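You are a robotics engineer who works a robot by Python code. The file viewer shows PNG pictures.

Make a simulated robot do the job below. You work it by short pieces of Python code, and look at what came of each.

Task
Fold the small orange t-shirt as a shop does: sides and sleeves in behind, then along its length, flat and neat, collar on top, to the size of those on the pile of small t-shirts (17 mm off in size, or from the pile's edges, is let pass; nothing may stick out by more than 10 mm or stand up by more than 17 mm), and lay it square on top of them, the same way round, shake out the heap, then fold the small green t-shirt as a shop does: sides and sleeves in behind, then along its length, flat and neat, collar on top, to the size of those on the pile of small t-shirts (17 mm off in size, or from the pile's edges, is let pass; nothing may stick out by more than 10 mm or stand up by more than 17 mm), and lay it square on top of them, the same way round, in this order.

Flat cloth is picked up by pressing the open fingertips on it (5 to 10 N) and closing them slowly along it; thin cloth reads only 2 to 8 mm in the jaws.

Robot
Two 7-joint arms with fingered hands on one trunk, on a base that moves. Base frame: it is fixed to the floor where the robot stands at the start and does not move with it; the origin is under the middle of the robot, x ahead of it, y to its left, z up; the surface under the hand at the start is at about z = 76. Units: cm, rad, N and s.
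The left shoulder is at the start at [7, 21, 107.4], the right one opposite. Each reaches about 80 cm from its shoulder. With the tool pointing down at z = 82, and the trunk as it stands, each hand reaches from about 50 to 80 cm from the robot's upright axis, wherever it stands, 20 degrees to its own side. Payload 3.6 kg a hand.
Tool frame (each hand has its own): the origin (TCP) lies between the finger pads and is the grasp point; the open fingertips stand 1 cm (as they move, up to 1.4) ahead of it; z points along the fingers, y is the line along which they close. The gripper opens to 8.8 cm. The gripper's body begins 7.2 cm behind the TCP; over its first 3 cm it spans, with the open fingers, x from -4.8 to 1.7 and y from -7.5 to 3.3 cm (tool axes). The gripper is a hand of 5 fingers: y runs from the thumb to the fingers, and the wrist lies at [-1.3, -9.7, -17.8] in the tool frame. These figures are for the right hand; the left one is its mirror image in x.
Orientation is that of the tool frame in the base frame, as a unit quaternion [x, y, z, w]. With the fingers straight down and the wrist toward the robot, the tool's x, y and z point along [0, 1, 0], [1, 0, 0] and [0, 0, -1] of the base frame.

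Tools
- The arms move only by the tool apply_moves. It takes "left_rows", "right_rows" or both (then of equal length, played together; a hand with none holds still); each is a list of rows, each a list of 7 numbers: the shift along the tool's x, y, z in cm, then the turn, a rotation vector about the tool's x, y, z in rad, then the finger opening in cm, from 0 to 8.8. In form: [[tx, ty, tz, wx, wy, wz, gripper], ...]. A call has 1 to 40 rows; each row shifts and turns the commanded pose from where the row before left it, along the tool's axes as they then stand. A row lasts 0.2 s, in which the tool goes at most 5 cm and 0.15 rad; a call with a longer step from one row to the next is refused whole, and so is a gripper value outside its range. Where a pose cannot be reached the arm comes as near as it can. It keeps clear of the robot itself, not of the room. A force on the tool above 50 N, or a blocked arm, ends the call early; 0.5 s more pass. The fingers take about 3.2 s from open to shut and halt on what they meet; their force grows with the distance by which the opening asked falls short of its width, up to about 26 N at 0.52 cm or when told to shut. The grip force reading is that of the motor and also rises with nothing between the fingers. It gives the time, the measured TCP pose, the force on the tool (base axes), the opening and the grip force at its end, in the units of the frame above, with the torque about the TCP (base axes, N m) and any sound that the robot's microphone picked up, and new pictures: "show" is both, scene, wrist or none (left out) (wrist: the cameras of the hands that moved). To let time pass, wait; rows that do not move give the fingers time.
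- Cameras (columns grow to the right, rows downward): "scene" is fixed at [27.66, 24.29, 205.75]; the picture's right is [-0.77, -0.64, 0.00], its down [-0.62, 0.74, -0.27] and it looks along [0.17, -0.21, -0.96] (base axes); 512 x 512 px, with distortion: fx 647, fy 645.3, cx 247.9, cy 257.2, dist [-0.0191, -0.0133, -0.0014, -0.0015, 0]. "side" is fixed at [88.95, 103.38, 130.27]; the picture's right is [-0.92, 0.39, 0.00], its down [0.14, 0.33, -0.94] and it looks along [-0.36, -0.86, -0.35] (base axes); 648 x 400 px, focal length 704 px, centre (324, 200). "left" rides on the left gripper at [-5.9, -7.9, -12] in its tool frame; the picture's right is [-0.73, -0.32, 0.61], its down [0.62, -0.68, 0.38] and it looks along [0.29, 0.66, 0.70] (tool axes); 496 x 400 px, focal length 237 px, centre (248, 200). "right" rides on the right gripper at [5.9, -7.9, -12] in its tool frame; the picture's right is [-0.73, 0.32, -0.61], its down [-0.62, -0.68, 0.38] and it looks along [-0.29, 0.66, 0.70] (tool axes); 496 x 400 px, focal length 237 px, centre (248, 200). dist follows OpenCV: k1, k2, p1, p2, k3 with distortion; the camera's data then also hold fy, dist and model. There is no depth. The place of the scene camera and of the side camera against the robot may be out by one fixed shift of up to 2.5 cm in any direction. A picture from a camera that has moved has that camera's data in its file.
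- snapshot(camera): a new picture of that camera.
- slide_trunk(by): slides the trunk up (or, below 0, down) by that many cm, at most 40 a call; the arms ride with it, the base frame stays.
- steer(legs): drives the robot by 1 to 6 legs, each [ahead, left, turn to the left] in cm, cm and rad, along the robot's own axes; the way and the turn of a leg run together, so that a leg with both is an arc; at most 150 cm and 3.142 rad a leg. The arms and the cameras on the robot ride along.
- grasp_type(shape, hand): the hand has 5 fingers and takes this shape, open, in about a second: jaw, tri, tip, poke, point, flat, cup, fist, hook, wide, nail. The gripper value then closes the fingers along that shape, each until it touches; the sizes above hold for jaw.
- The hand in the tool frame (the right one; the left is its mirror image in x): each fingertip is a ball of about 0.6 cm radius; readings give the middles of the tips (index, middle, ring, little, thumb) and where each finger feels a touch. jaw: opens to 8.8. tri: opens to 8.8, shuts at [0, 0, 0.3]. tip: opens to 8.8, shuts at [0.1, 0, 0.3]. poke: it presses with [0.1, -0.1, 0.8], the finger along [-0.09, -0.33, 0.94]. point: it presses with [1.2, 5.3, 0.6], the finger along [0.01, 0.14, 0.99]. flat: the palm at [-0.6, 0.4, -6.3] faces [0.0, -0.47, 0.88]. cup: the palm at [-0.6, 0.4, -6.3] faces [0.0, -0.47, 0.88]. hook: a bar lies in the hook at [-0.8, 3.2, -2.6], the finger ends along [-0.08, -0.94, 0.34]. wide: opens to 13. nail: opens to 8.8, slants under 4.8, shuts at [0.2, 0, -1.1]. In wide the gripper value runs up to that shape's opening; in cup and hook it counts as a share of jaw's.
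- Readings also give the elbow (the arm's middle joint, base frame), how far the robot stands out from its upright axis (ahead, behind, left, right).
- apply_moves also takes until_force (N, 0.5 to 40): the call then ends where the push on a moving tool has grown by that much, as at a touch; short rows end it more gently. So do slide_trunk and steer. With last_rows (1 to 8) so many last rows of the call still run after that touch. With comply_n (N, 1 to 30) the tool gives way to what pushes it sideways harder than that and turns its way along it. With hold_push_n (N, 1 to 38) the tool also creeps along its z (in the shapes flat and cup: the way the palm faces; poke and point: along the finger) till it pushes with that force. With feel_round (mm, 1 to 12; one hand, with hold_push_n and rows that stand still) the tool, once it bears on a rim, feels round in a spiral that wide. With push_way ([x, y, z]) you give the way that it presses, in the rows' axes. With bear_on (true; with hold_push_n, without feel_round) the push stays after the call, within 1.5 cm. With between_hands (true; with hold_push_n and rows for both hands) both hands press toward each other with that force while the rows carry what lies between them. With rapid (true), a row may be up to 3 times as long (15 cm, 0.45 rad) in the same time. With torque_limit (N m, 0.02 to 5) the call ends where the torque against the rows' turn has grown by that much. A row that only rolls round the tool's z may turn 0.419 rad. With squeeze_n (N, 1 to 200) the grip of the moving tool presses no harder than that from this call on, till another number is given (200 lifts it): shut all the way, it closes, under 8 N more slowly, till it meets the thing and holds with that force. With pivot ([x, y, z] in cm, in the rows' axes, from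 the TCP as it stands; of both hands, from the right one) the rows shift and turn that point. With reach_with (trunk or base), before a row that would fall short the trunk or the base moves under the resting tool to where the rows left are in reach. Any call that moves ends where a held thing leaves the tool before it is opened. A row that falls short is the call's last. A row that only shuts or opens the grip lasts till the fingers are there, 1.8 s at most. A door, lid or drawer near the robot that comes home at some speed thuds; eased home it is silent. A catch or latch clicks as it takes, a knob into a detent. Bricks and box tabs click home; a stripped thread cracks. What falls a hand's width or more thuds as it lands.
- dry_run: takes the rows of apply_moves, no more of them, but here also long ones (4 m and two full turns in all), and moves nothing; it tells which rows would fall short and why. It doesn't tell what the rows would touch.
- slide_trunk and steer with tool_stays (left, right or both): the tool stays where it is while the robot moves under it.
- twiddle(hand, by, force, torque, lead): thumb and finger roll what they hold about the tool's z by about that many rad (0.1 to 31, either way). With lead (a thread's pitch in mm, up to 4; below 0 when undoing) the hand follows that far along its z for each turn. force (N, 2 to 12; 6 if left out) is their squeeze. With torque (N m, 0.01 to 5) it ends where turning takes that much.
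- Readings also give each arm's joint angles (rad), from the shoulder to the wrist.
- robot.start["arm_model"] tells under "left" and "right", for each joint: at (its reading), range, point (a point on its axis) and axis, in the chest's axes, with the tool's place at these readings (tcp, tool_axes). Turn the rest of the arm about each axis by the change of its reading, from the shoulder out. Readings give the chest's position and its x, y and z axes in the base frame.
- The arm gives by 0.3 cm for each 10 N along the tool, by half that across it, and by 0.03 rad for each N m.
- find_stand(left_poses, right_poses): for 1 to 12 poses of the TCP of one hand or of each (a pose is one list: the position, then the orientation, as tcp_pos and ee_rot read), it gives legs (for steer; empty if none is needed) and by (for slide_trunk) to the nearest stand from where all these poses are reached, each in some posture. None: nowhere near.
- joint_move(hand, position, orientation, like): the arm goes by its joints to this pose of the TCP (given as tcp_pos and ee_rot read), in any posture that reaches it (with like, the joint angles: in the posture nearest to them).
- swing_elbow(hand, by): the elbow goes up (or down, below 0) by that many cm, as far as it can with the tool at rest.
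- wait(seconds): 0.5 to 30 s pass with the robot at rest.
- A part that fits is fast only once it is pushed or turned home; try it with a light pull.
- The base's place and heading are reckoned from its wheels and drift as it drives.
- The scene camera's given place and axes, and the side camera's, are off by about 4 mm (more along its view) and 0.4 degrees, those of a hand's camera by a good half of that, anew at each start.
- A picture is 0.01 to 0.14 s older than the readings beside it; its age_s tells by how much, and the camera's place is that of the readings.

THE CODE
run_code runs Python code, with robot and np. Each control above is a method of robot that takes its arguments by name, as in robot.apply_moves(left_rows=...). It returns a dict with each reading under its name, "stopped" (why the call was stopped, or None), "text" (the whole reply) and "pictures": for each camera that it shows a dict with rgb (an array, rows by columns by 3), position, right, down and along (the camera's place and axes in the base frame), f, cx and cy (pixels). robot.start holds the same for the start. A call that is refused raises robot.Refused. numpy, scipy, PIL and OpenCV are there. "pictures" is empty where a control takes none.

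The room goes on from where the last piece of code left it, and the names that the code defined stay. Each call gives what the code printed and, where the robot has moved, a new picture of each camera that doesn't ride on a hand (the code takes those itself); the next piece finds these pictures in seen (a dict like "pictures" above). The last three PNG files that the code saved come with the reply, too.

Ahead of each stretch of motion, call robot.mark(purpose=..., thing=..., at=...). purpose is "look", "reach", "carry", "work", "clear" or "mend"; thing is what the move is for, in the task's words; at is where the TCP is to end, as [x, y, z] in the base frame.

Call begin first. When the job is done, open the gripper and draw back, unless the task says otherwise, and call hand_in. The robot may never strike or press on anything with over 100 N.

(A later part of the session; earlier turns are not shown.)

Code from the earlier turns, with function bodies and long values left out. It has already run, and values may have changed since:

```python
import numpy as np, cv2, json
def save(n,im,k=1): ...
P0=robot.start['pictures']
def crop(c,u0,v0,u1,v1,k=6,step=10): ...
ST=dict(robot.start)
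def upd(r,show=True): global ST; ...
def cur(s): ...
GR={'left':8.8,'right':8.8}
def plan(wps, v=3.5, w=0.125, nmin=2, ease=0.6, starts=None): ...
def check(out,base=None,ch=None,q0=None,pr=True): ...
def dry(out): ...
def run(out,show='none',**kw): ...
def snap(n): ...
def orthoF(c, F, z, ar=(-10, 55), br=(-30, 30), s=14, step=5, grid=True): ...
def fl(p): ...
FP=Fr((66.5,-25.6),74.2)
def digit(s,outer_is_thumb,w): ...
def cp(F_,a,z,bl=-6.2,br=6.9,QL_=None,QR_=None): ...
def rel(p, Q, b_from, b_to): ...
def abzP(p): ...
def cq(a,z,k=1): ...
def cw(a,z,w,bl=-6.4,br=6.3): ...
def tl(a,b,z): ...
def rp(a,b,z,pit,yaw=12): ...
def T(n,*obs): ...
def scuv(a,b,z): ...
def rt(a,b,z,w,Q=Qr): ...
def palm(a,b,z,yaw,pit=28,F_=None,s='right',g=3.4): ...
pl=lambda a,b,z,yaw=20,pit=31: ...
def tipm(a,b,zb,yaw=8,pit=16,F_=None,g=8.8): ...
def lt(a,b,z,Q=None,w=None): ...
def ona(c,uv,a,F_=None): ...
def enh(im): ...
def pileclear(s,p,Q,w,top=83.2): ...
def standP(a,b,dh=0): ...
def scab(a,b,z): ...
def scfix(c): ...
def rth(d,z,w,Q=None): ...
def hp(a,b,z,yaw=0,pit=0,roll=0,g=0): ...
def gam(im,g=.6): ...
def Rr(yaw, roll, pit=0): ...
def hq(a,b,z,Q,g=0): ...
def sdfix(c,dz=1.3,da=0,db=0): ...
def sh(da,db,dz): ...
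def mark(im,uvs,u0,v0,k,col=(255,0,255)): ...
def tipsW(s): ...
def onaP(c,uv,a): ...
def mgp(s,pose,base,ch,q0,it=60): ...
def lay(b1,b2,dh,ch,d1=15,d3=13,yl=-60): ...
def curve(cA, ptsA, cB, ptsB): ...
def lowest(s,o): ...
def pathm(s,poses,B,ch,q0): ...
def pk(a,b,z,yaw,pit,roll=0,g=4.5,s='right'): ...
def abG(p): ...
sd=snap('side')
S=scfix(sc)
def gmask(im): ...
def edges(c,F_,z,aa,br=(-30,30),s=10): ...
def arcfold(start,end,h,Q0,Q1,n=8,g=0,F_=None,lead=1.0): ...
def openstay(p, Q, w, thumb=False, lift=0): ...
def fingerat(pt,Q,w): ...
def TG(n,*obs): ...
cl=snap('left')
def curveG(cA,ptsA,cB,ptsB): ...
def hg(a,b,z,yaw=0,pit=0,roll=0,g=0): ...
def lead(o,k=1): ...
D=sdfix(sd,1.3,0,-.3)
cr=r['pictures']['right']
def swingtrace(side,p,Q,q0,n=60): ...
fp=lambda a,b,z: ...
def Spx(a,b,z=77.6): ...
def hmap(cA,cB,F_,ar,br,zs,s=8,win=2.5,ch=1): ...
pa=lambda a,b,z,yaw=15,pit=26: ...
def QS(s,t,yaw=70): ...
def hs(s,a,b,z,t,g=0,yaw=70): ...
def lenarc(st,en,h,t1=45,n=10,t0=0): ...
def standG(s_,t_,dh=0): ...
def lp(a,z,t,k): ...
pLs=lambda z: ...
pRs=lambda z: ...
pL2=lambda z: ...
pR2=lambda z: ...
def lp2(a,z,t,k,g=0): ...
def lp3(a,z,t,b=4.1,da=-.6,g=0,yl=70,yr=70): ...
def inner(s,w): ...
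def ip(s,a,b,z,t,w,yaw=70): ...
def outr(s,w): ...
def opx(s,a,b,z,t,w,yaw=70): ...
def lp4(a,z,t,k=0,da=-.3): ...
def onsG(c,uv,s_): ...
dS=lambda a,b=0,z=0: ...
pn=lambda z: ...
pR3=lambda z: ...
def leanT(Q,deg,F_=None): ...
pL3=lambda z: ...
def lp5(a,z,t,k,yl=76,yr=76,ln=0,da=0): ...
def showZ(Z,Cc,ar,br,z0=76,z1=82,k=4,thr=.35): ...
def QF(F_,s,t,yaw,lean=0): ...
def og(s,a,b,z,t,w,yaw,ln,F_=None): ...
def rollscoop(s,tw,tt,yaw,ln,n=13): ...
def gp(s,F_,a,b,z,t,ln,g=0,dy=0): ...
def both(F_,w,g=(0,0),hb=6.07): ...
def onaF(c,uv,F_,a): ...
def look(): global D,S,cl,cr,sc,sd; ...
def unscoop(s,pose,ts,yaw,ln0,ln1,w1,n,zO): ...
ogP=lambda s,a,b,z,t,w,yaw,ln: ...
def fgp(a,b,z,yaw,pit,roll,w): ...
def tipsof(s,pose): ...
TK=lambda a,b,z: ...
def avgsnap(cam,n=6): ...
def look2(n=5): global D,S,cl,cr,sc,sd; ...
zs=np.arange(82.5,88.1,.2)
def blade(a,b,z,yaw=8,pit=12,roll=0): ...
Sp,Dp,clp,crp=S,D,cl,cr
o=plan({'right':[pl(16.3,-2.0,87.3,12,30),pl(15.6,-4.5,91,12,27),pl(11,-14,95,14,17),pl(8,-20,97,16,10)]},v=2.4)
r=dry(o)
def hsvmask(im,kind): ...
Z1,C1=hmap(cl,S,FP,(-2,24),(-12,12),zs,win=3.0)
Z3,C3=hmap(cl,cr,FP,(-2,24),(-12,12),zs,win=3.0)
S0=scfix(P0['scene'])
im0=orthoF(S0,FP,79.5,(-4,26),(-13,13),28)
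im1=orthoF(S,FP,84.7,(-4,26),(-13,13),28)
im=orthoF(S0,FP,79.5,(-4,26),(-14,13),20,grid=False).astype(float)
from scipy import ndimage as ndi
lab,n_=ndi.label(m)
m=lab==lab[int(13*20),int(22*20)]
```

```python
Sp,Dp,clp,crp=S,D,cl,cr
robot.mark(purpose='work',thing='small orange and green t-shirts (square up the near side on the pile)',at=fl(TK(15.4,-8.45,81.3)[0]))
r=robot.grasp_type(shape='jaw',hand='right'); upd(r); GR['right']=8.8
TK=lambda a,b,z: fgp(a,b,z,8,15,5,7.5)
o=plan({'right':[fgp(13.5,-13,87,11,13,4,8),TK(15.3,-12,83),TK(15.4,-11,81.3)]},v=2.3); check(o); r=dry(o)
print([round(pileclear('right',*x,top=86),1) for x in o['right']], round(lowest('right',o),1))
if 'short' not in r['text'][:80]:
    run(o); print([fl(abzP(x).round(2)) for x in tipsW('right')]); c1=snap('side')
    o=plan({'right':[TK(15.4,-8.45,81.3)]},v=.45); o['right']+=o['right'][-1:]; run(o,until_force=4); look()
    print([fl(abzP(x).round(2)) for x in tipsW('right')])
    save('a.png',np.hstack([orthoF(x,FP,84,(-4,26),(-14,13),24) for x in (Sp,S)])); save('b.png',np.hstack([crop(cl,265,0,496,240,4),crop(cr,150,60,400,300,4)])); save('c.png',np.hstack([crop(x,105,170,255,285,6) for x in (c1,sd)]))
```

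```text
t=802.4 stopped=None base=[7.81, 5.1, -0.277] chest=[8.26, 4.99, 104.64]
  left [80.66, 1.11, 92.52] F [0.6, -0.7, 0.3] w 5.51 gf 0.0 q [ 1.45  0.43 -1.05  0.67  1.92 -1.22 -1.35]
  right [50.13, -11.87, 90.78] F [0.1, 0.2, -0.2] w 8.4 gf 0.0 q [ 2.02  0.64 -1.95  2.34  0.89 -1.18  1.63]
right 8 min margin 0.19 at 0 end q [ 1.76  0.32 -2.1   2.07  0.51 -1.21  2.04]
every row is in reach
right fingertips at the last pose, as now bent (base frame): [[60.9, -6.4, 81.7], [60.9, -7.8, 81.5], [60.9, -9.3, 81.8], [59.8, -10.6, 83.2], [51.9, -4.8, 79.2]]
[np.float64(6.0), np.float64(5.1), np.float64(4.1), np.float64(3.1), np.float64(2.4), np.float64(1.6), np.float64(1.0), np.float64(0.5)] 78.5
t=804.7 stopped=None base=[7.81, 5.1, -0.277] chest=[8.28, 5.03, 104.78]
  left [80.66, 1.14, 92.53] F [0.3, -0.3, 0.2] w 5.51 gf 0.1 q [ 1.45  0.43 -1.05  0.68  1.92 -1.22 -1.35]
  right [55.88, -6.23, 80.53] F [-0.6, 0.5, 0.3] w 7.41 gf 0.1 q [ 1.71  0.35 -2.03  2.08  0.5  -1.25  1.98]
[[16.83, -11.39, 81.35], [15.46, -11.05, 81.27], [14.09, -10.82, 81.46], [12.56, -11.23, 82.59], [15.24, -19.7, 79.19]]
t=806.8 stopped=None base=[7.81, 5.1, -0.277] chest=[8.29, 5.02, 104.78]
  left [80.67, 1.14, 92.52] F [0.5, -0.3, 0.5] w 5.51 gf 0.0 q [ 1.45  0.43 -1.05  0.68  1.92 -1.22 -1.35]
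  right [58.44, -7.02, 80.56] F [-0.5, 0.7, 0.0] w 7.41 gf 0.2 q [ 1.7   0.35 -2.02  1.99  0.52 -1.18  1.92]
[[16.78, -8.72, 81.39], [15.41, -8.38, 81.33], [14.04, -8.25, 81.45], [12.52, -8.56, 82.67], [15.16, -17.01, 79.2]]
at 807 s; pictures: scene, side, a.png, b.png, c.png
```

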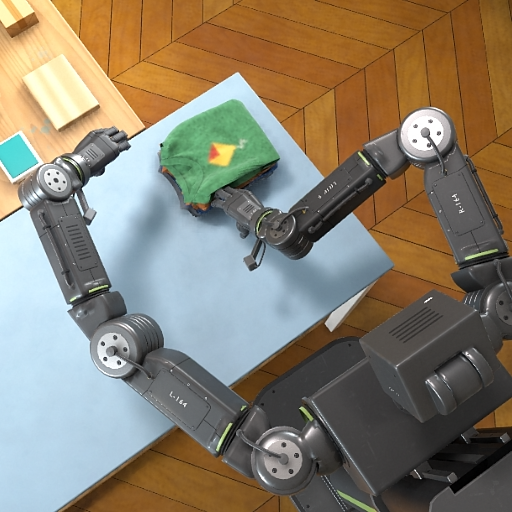

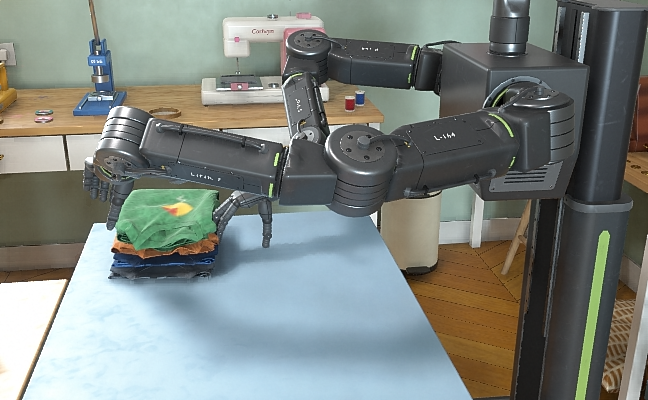

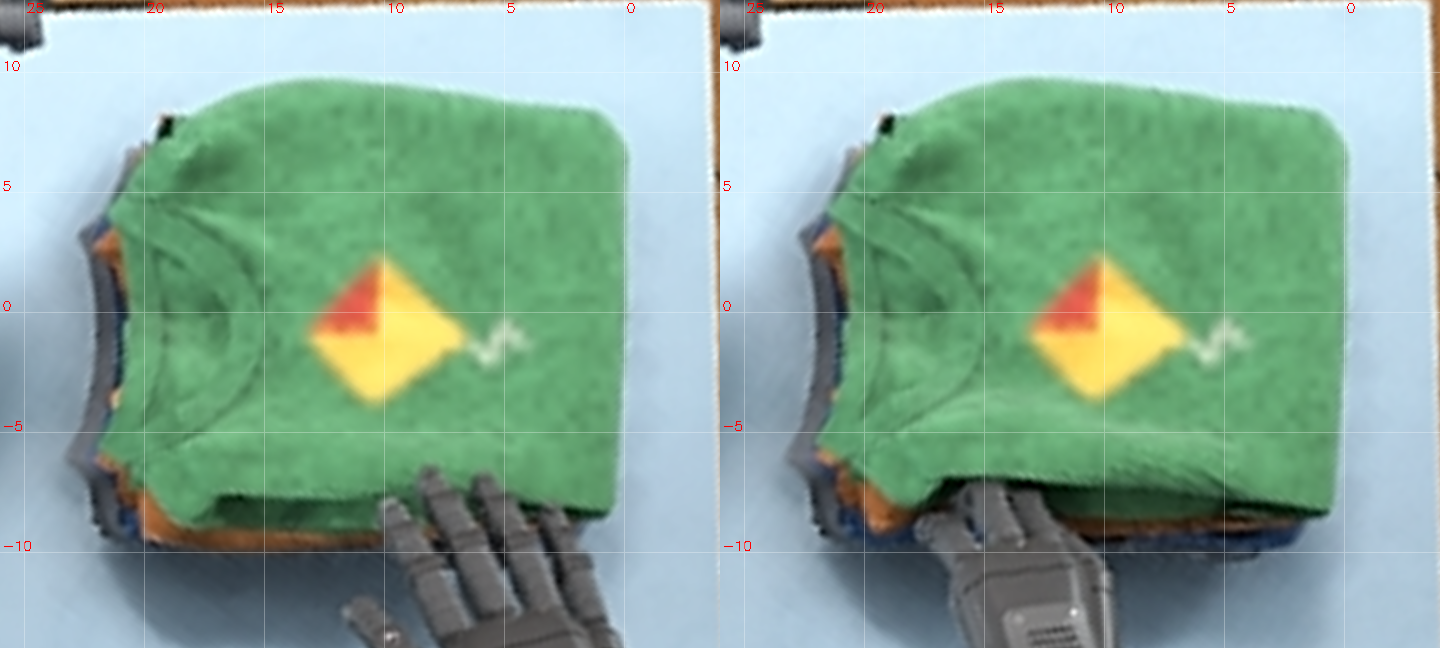

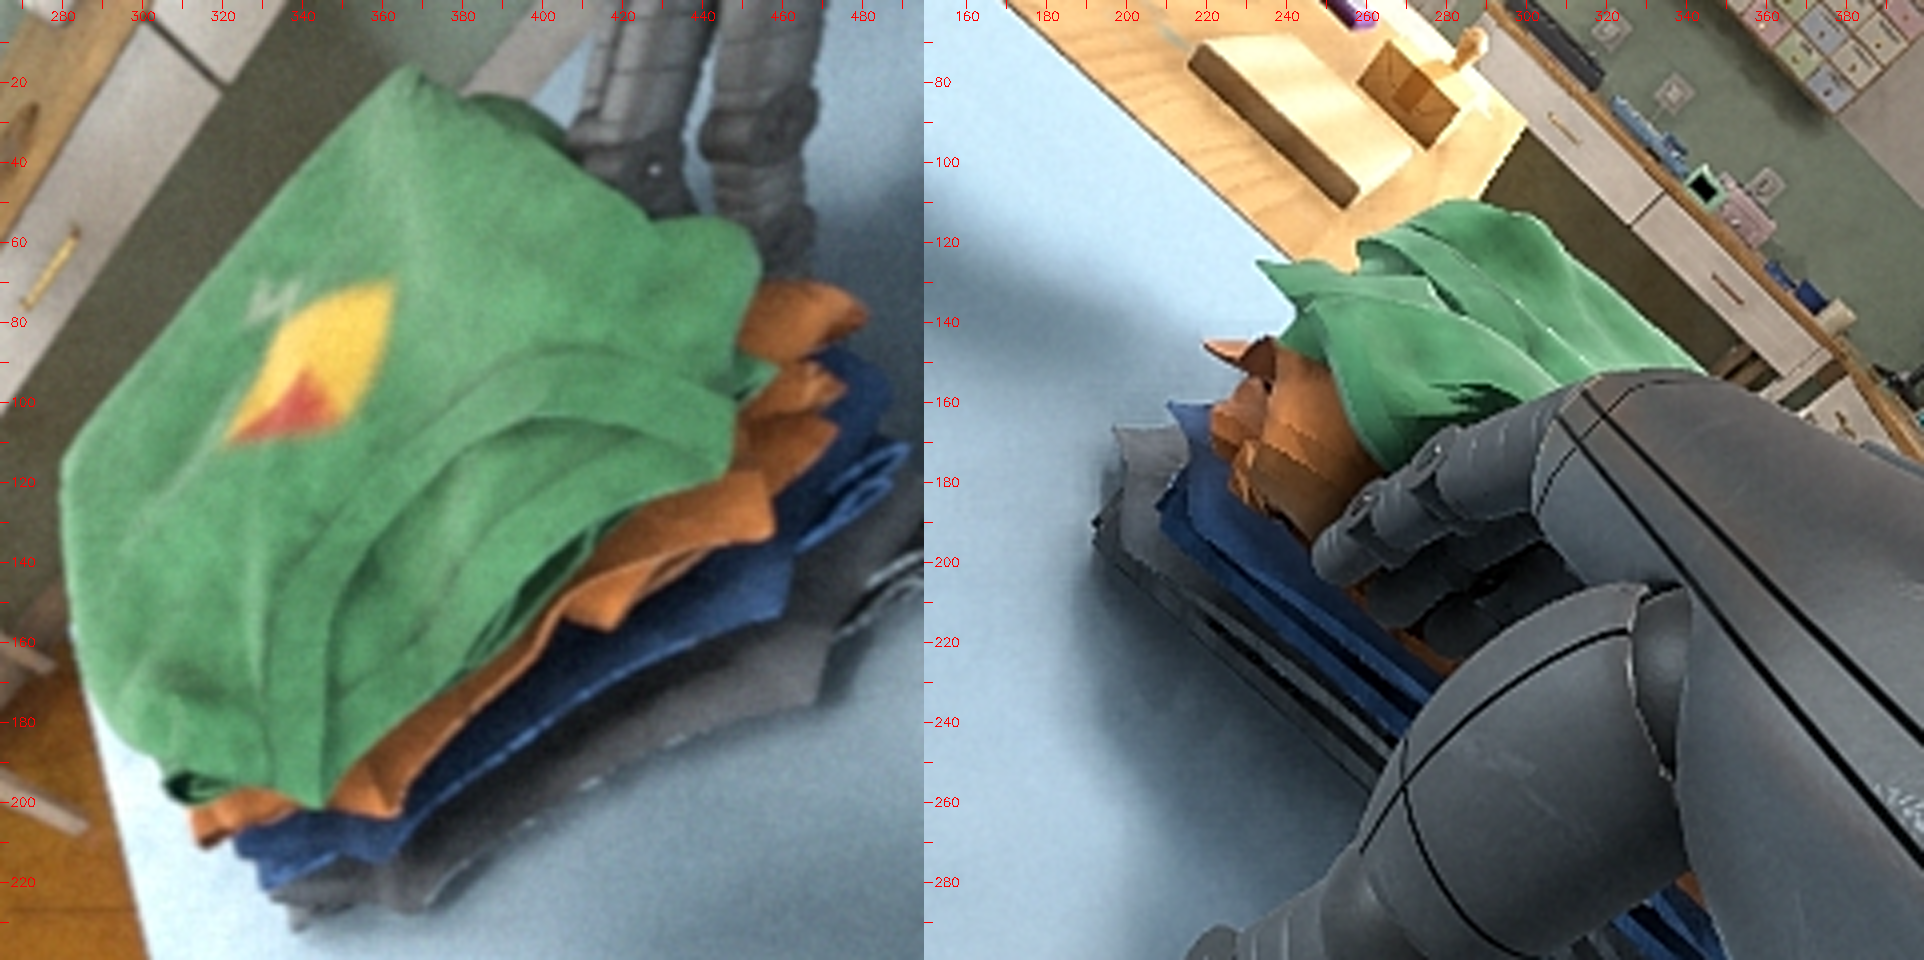

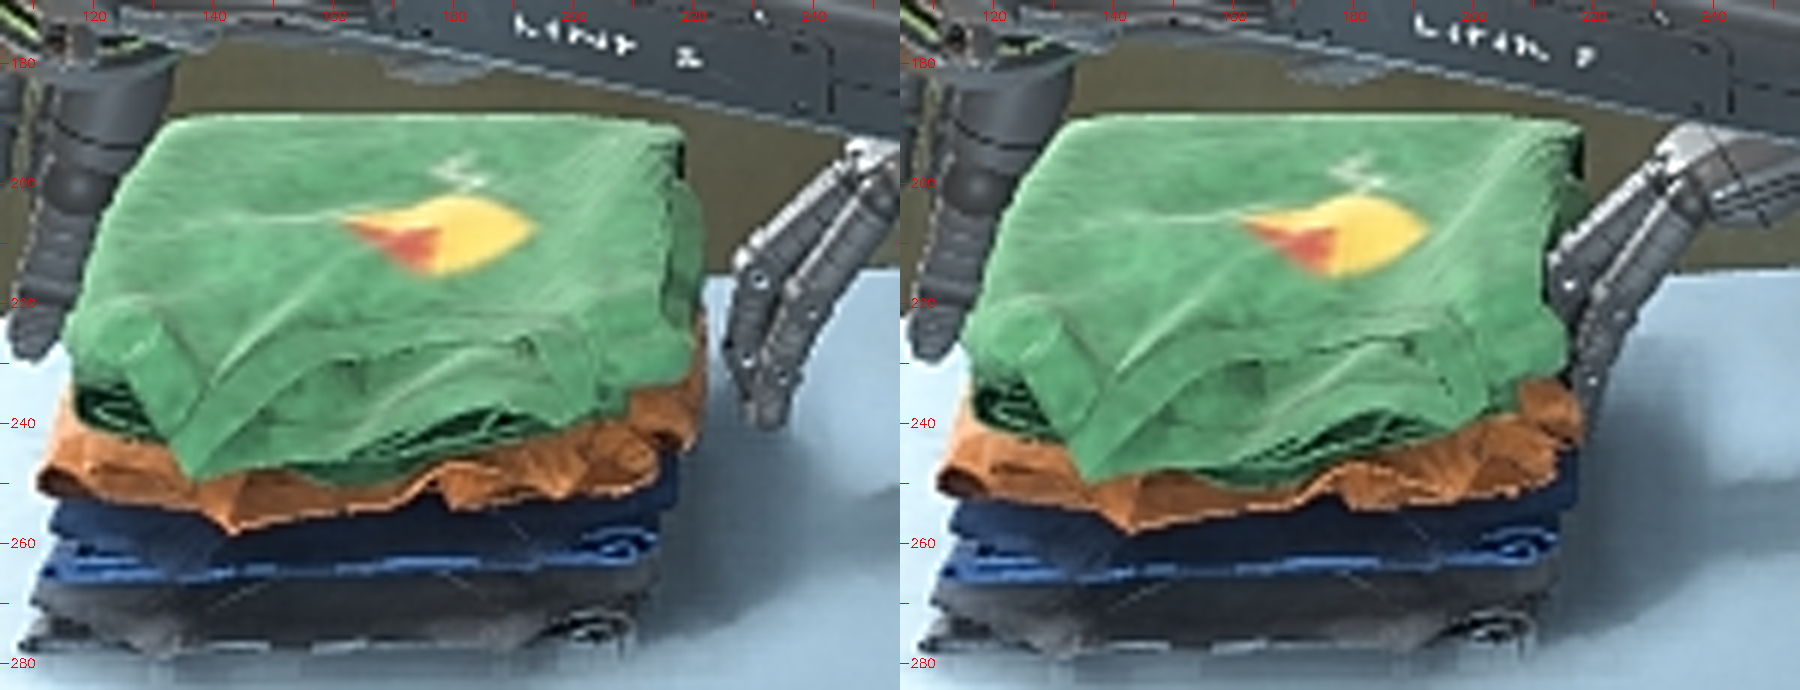

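```python
o=plan({'right':[TK(15.4,-10.6,81.35),TK(13,-11.4,81.35),TK(10.4,-11.2,81.3)]},v=1.0); r=dry(o)
if 'short' not in r['text'][:80]:
    run(o); look2()
    save('a.png',np.hstack([orthoF(x,FP,84,(-4,26),(-14,13),24) for x in (Sp,S)])); save('b.png',np.hstack([crop(cl,265,0,496,240,4),crop(cr,150,40,400,280,4)])); save('c.png',np.hstack([crop(x,105,175,240,285,7) for x in (Dp,sd)]))
```

```text
every row is in reach
right fingertips at the last pose, as now bent (base frame): [[58.7, -11.1, 81.4], [58.7, -12.5, 81.3], [58.4, -13.9, 81.5], [57.7, -15.3, 82.5], [50.3, -10.5, 79.1]]
t=809.4 stopped=None base=[7.81, 5.1, -0.277] chest=[8.28, 5.0, 104.75]
  left [80.67, 1.12, 92.52] F [0.4, -0.8, 0.1] w 5.51 gf 0.0 q [ 1.45  0.43 -1.05  0.67  1.92 -1.22 -1.35]
  right [54.43, -11.09, 80.51] F [-0.3, 0.6, -0.3] w 7.41 gf 0.2 q [ 1.73  0.51 -2.09  2.17  0.44 -1.2   1.96]
at 809 s; pictures: scene, side, a.png, b.png, c.png
```

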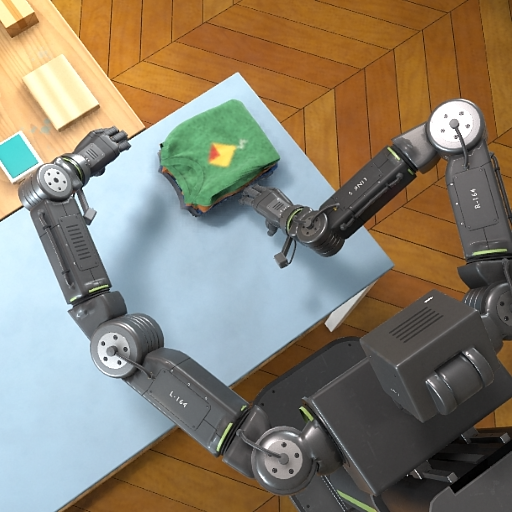

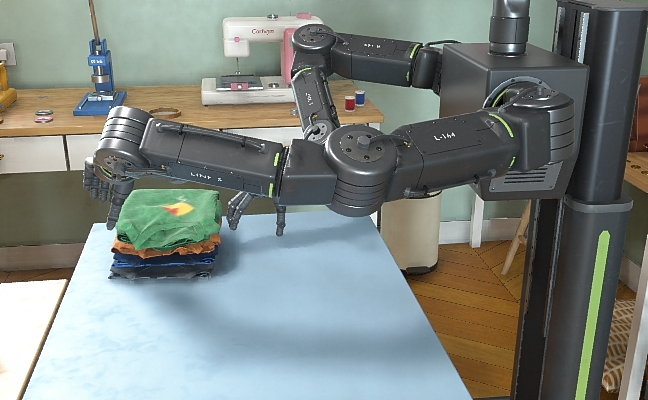

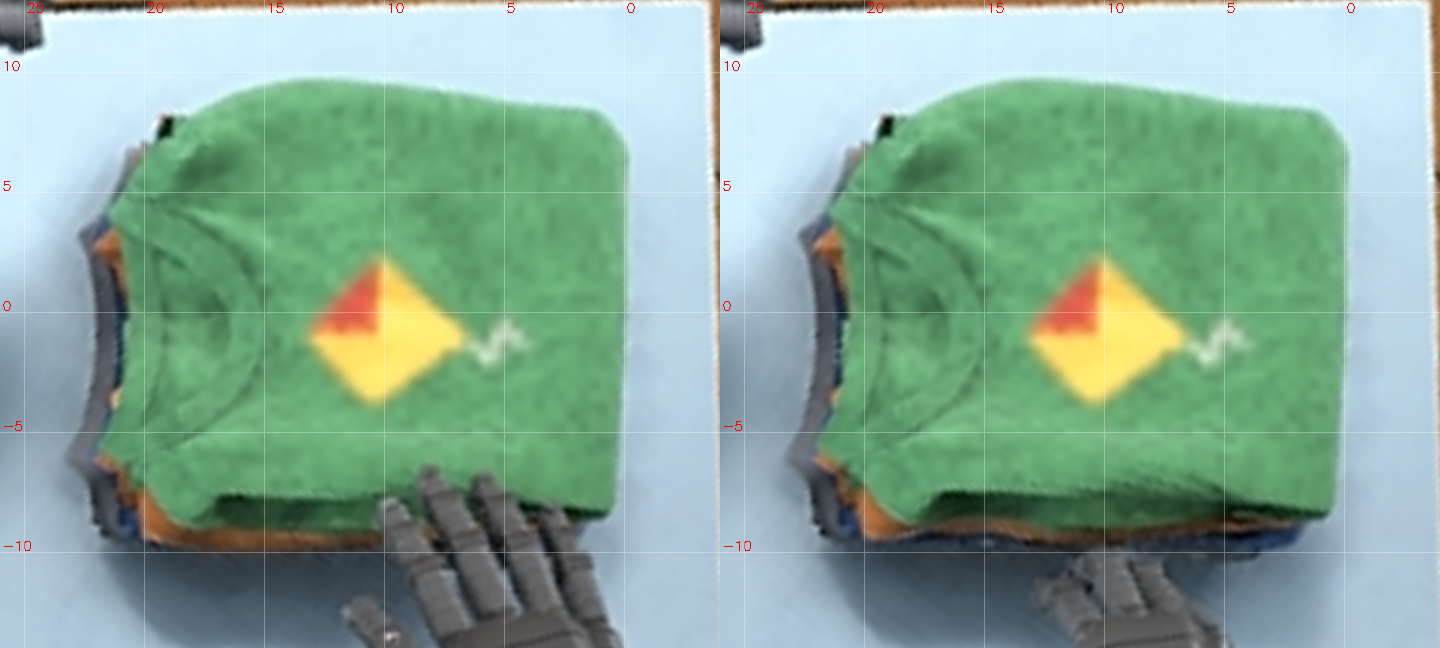

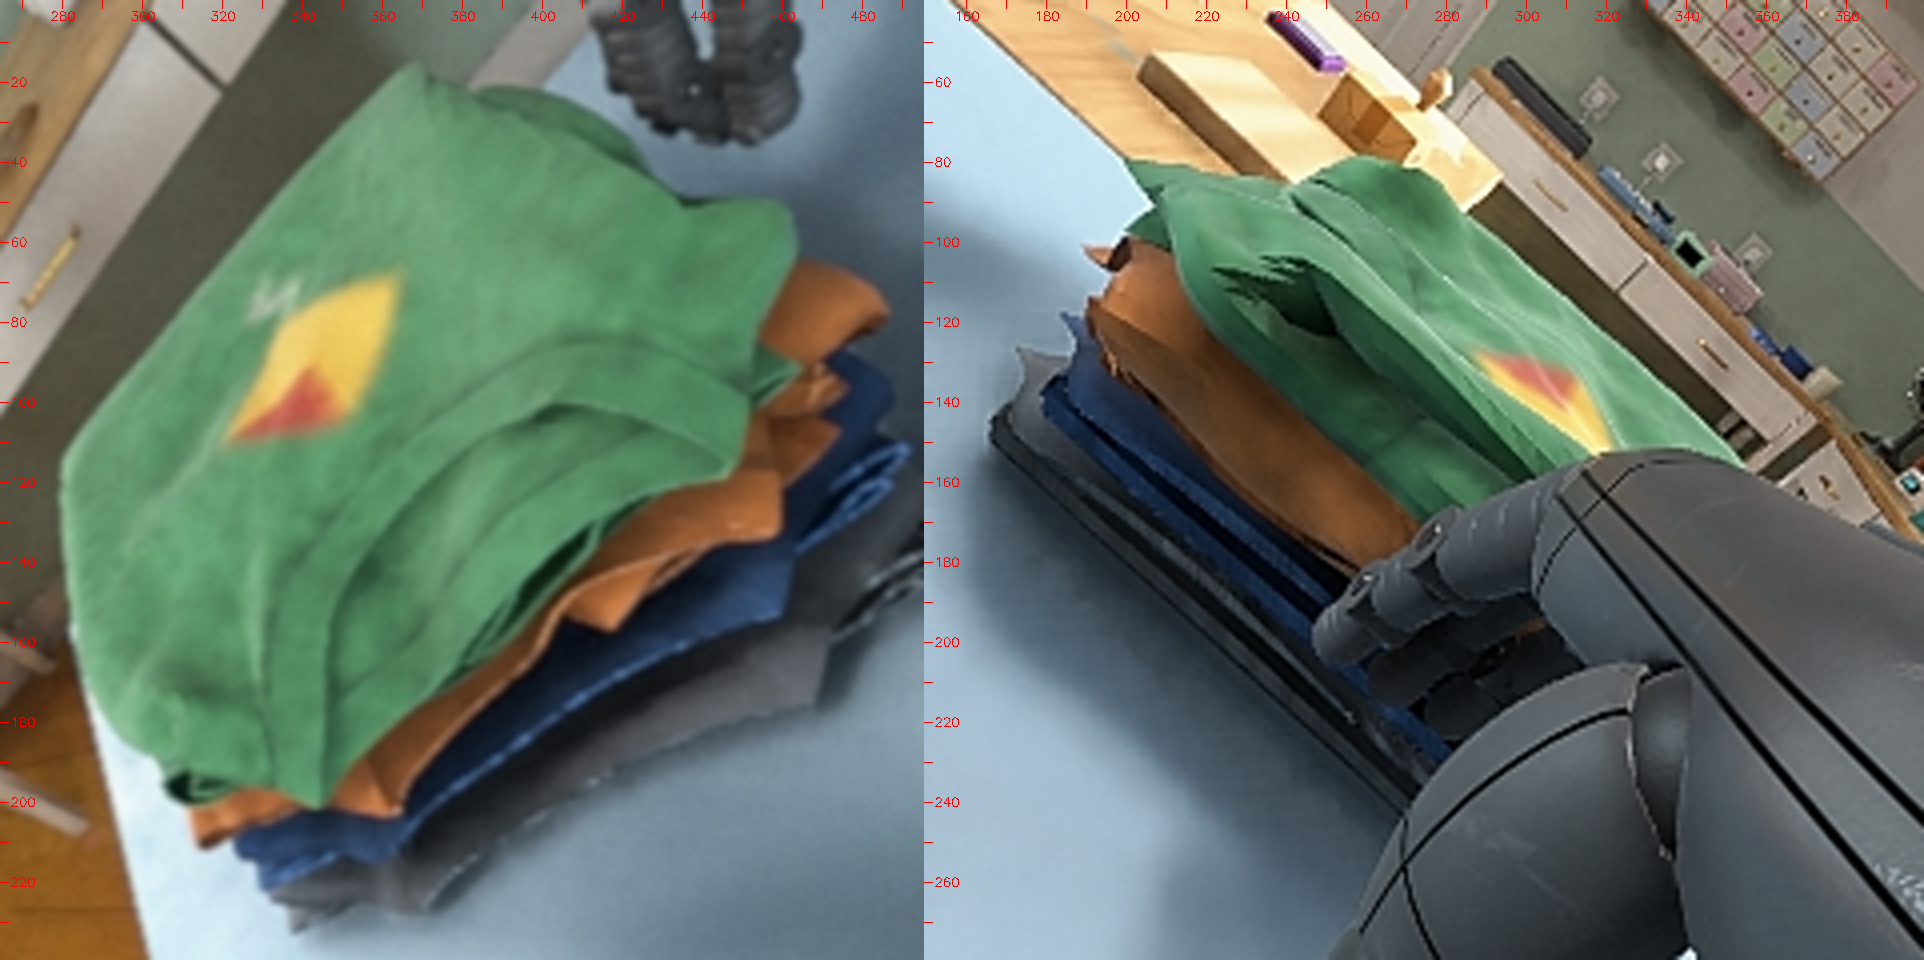

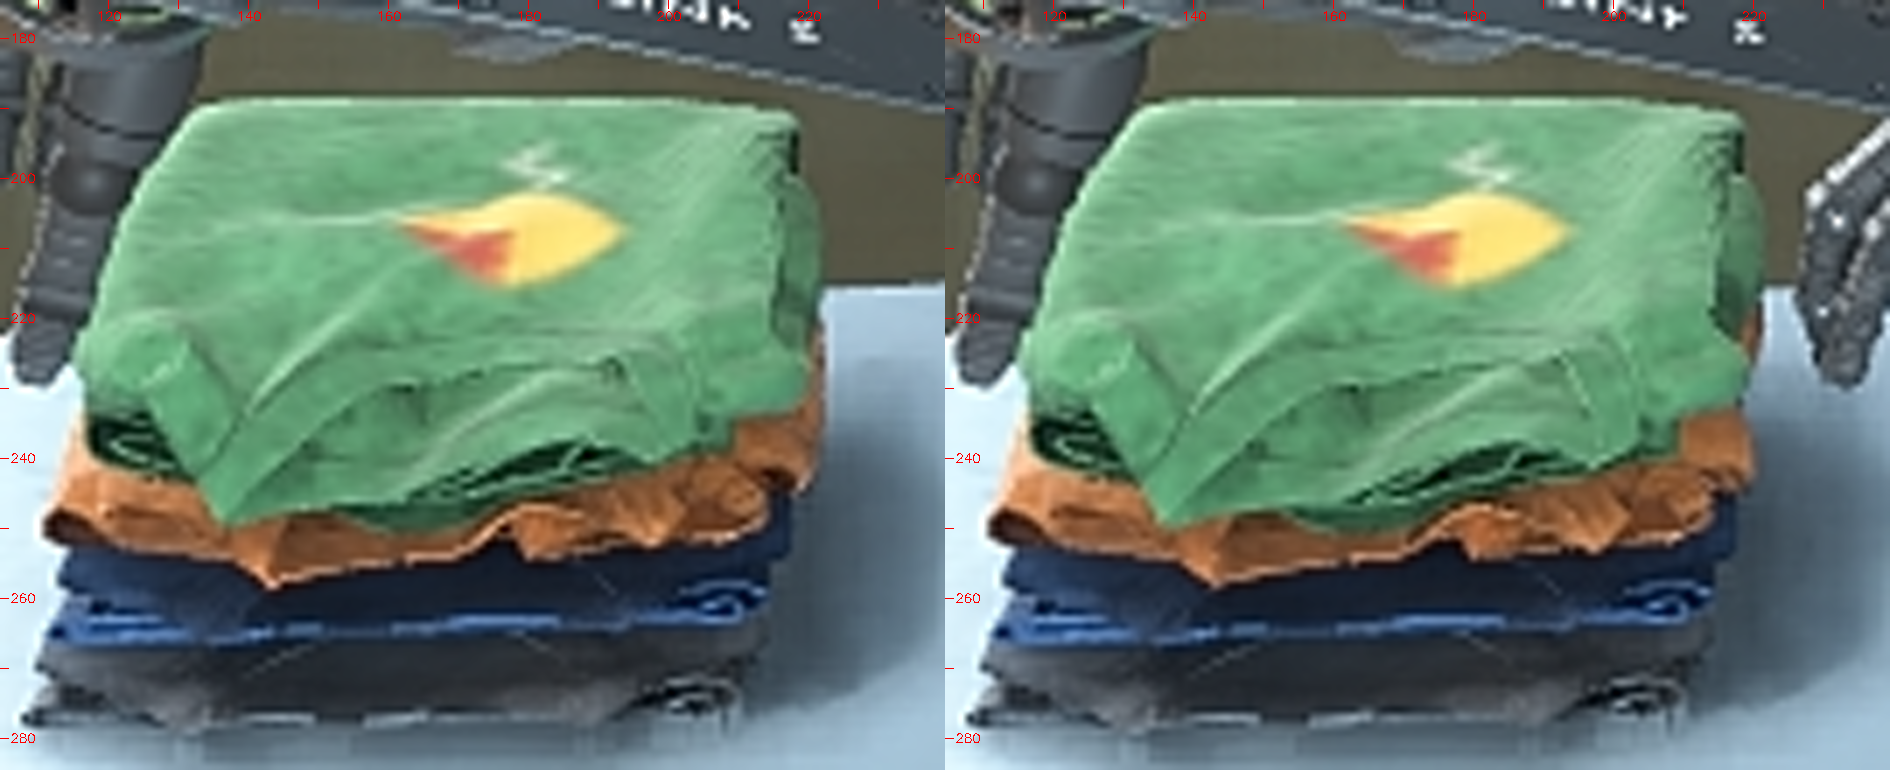

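```python
Sp,Dp,clp,crp=S,D,cl,cr
o=plan({'right':[TK(9.9,-10.3,81.3),TK(9.9,-8.4,81.3)]},v=.45); o['right']+=o['right'][-1:]; r=dry(o)
if 'short' not in r['text'][:80]:
    robot.mark(purpose='work',thing='small orange and green t-shirts (square up the near side on the pile)',at=fl(o['right'][-1][0]))
    r=run(o,until_force=4); c1=snap('side')
    o=plan({'right':[TK(9.9,-10.8,81.4),TK(11.5,-12.6,83),TK(14,-13.2,86)]},v=1.2); r=dry(o)
    if 'short' not in r['text'][:80]:
        robot.mark(purpose='clear',thing='small green t-shirt',at=fl(o['right'][-1][0]))
        run(o); look2()
        save('a.png',np.hstack([orthoF(x,FP,84,(-4,26),(-14,13),24) for x in (Sp,S)])); save('b.png',np.hstack([crop(cl,265,0,496,240,4),crop(cr,150,80,400,320,4)])); save('c.png',np.hstack([crop(x,105,175,240,285,7) for x in (c1,sd)]))
```

```text
every row is in reach
right fingertips at the last pose, as now bent (base frame): [[61.3, -12.4, 81.4], [61.2, -13.8, 81.3], [61.0, -15.2, 81.5], [60.3, -16.5, 82.6], [52.9, -11.7, 79.2]]
t=811.6 stopped=None base=[7.81, 5.1, -0.277] chest=[8.28, 5.0, 104.75]
  left [80.66, 1.12, 92.53] F [0.4, -1.1, -0.1] w 5.51 gf 0.0 q [ 1.45  0.43 -1.05  0.67  1.92 -1.22 -1.35]
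  right [56.93, -12.38, 80.55] F [-0.7, 0.3, 0.2] w 7.41 gf 0.2 q [ 1.73  0.53 -2.08  2.09  0.45 -1.11  1.9 ]
every row is in reach
right fingertips at the last pose, as now bent (base frame): [[57.8, -7.1, 86.1], [57.7, -8.5, 86.0], [57.5, -9.9, 86.2], [56.8, -11.2, 87.3], [49.4, -6.4, 83.9]]
t=815.6 stopped=None base=[7.81, 5.1, -0.277] chest=[8.28, 5.01, 104.69]
  left [80.67, 1.13, 92.51] F [0.3, -1.0, 0.1] w 5.51 gf 0.1 q [ 1.45  0.43 -1.05  0.67  1.92 -1.22 -1.35]
  right [53.53, -7.1, 85.2] F [-0.3, 0.3, -0.3] w 7.41 gf 0.1 q [ 1.87  0.39 -2.04  2.22  0.62 -1.26  2.01]
at 816 s; pictures: scene, side, a.png, b.png, c.png
```

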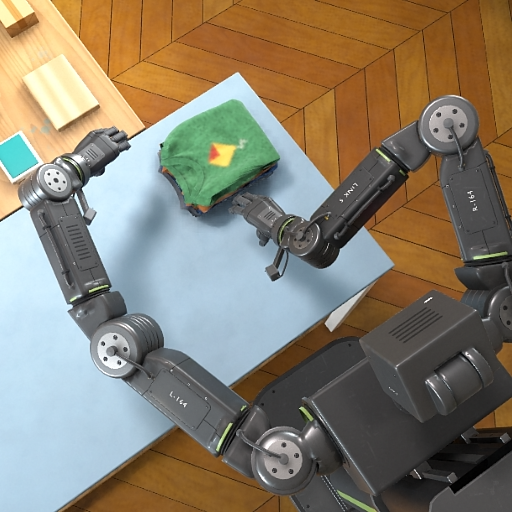

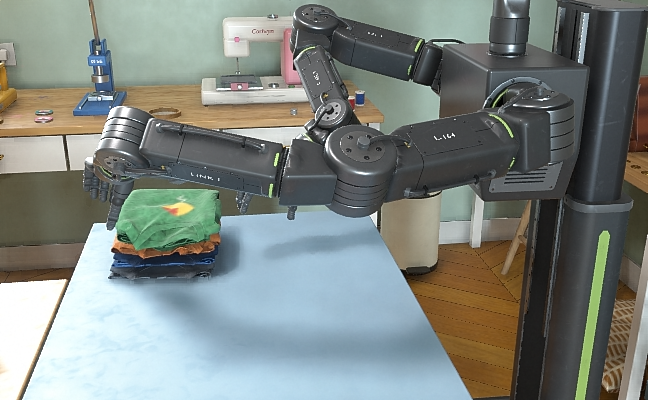

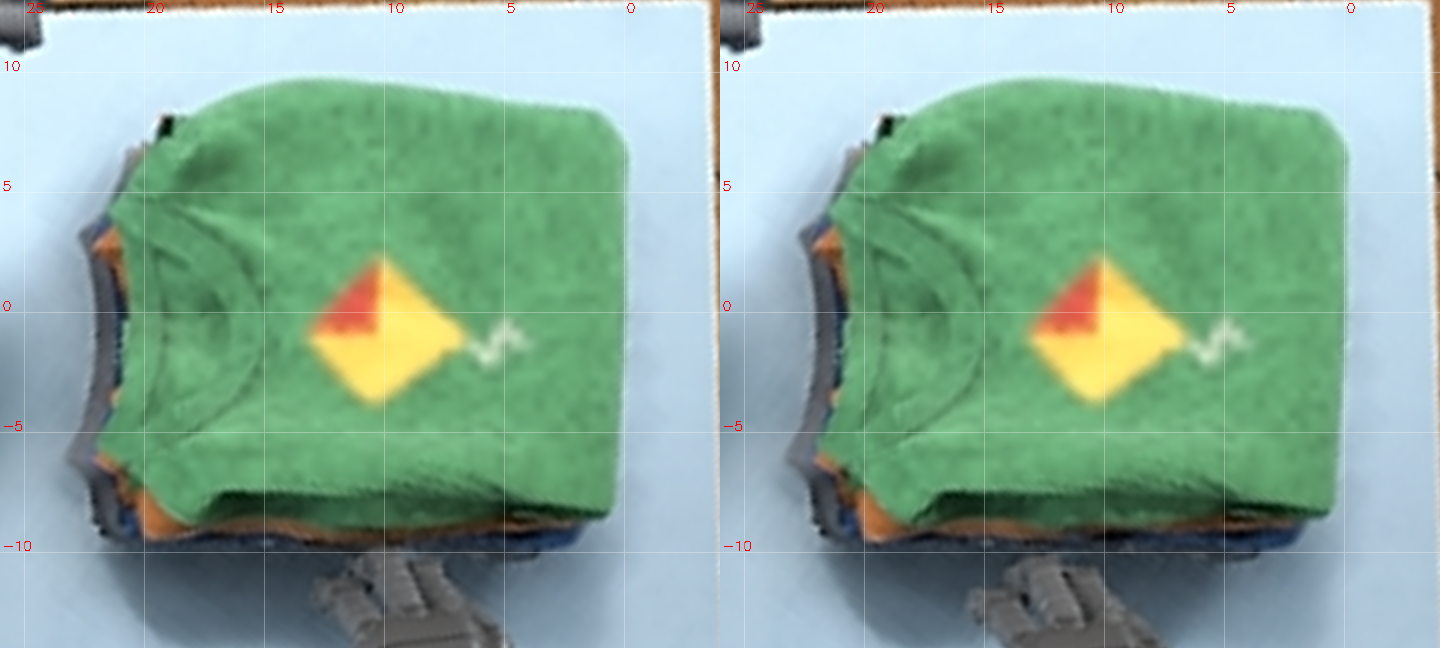

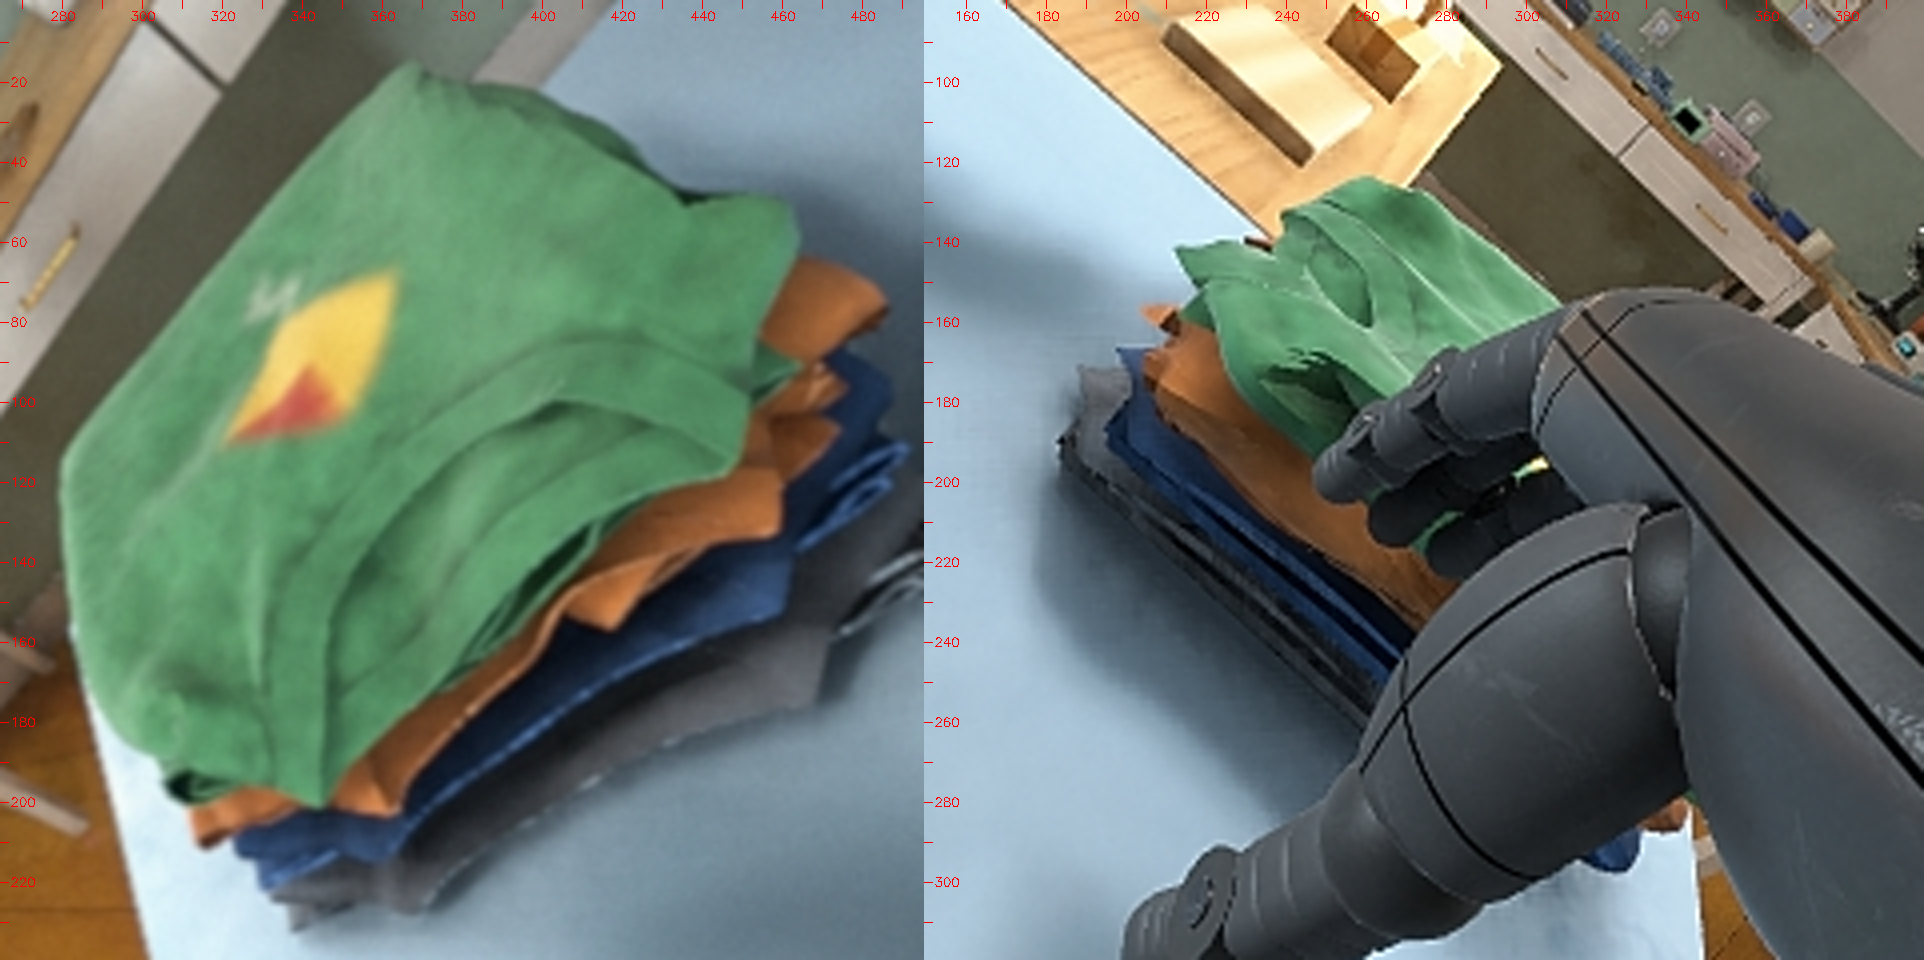

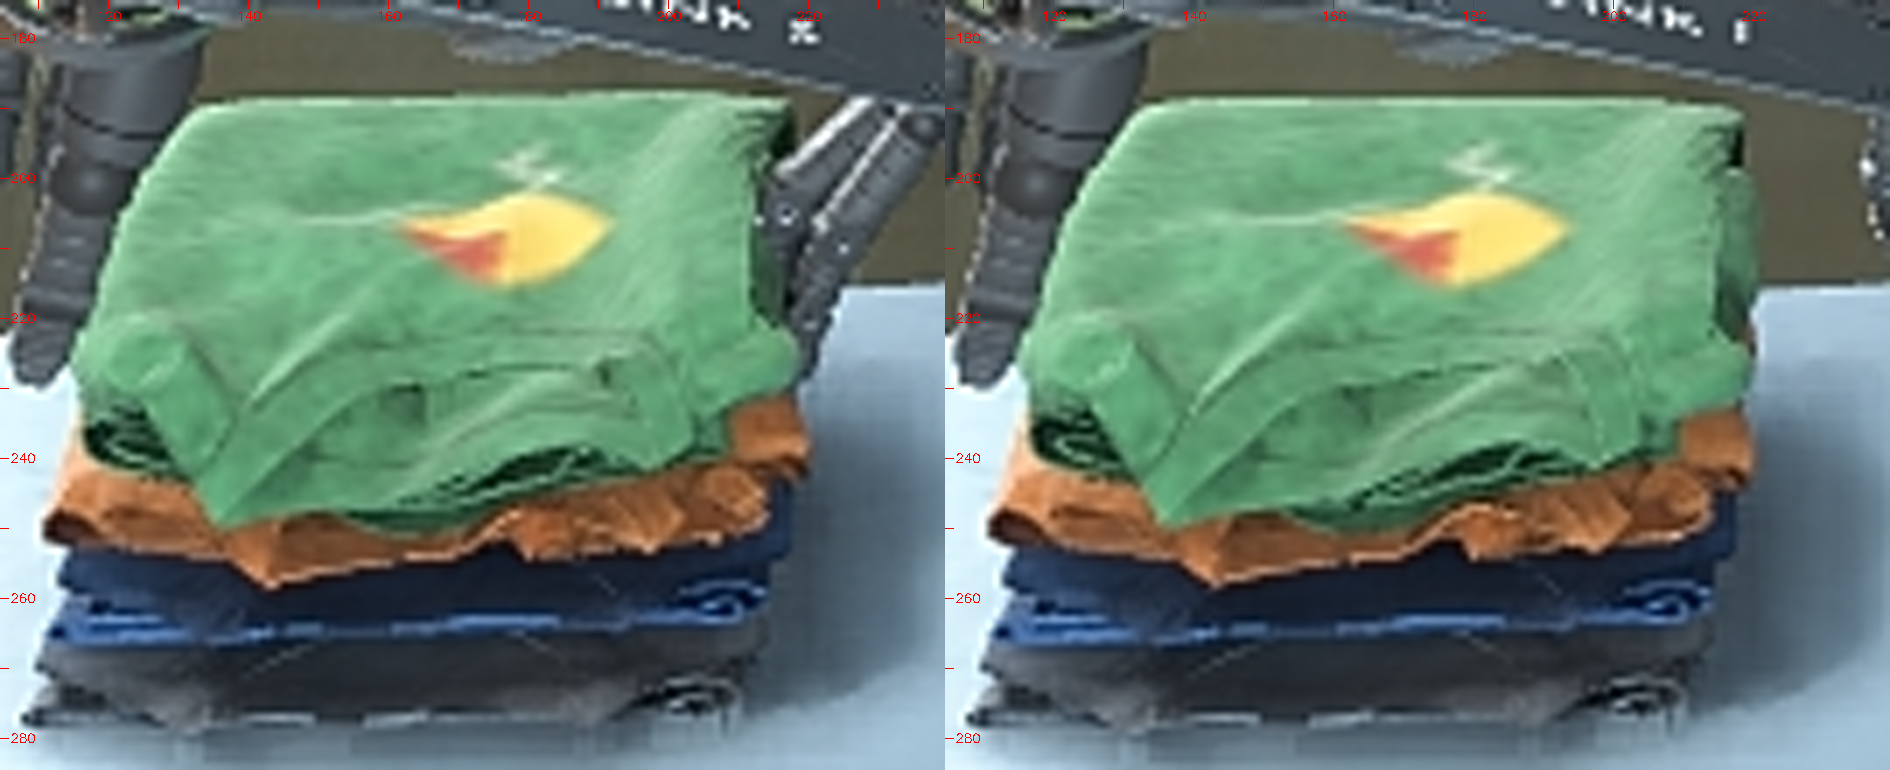

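```python
look2()
for s in ('left','right'): print(s,abzP(cur(s)[0]).round(1),ST[s+'_width'],ST[s+'_shape'])
im=orthoF(S,FP,85.0,(-4,26),(-14,13),20,grid=False); m=hsvmask(im,'g')
print('far',[(a,float(round(13-np.where(m[:,int((26-a)*20)])[0].min()/20,2))) for a in (2,6,10,12,14,16,18)])
im=orthoF(S,FP,84.2,(-4,26),(-14,13),20,grid=False); m=hsvmask(im,'g')
print('near',[(a,float(round(13-(np.where(m[:,int((26-a)*20)])[0].max()+1)/20,2))) for a in (1.5,4,6,8,10,12,14,16,18)])
print('ends',[(b,float(round(26-(np.where(m[int((13-b)*20)])[0].max()+1)/20,2)),float(round(26-np.where(m[int((13-b)*20)])[0].min()/20,2))) for b in (-5.7,-3,0,3,4.3)])
for n,uv,a in [('blue far',(111,266),20.5),('blue near',(217.3,251),18),('orange far',(110.5,250),19.5),('orange near nose',(220,240),18.5),('orange near mid',(220.3,224),12),('green far',(115.3,224),14.5),('green near',(220.6,210),11),('fold end top',(175,188.7),2)]:
    print(n,onaF(D,uv,FP,a).round(2))
Z1,C1=hmap(cl,S,FP,(-2,24),(-12,12),zs,win=3.0)
save('a.png',np.hstack([showZ(Z1,C1,(-2,24),(-12,12),83,88,4,.3),orthoF(S,FP,84.8,(-2,24),(-12,12),32)]))
save('b.png',crop(sd,103,175,233,285,9))
```

```text
left [29.6  6.4 92.5] 5.51 jaw
right [ 14.3 -17.5  85.2] 7.41 jaw
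far [(2, 8.0), (6, 8.5), (10, 9.0), (12, 9.2), (14, 9.15), (16, 8.75), (18, 7.8)]
near [(1.5, -8.65), (4, -8.6), (6, -8.6), (8, -8.9), (10, -8.9), (12, -9.05), (14, -8.65), (16, -8.6), (18, -8.95)]
ends [(-5.7, 0.3, 21.95), (-3, 0.1, 21.1), (0, -0.05, 20.8), (3, -0.05, 20.9), (4.3, -0.05, 21.45)]
blue far [20.5   9.04 79.36]
blue near [18.   -8.53 79.96]
orange far [19.5   9.02 81.84]
orange near nose [18.5  -9.12 82.23]
orange near mid [12.  -9.1 82.5]
green far [14.5   8.71 84.46]
green near [11.   -9.26 84.81]
fold end top [ 2.   -0.63 86.04]
at 816 s; pictures: a.png, b.png
```

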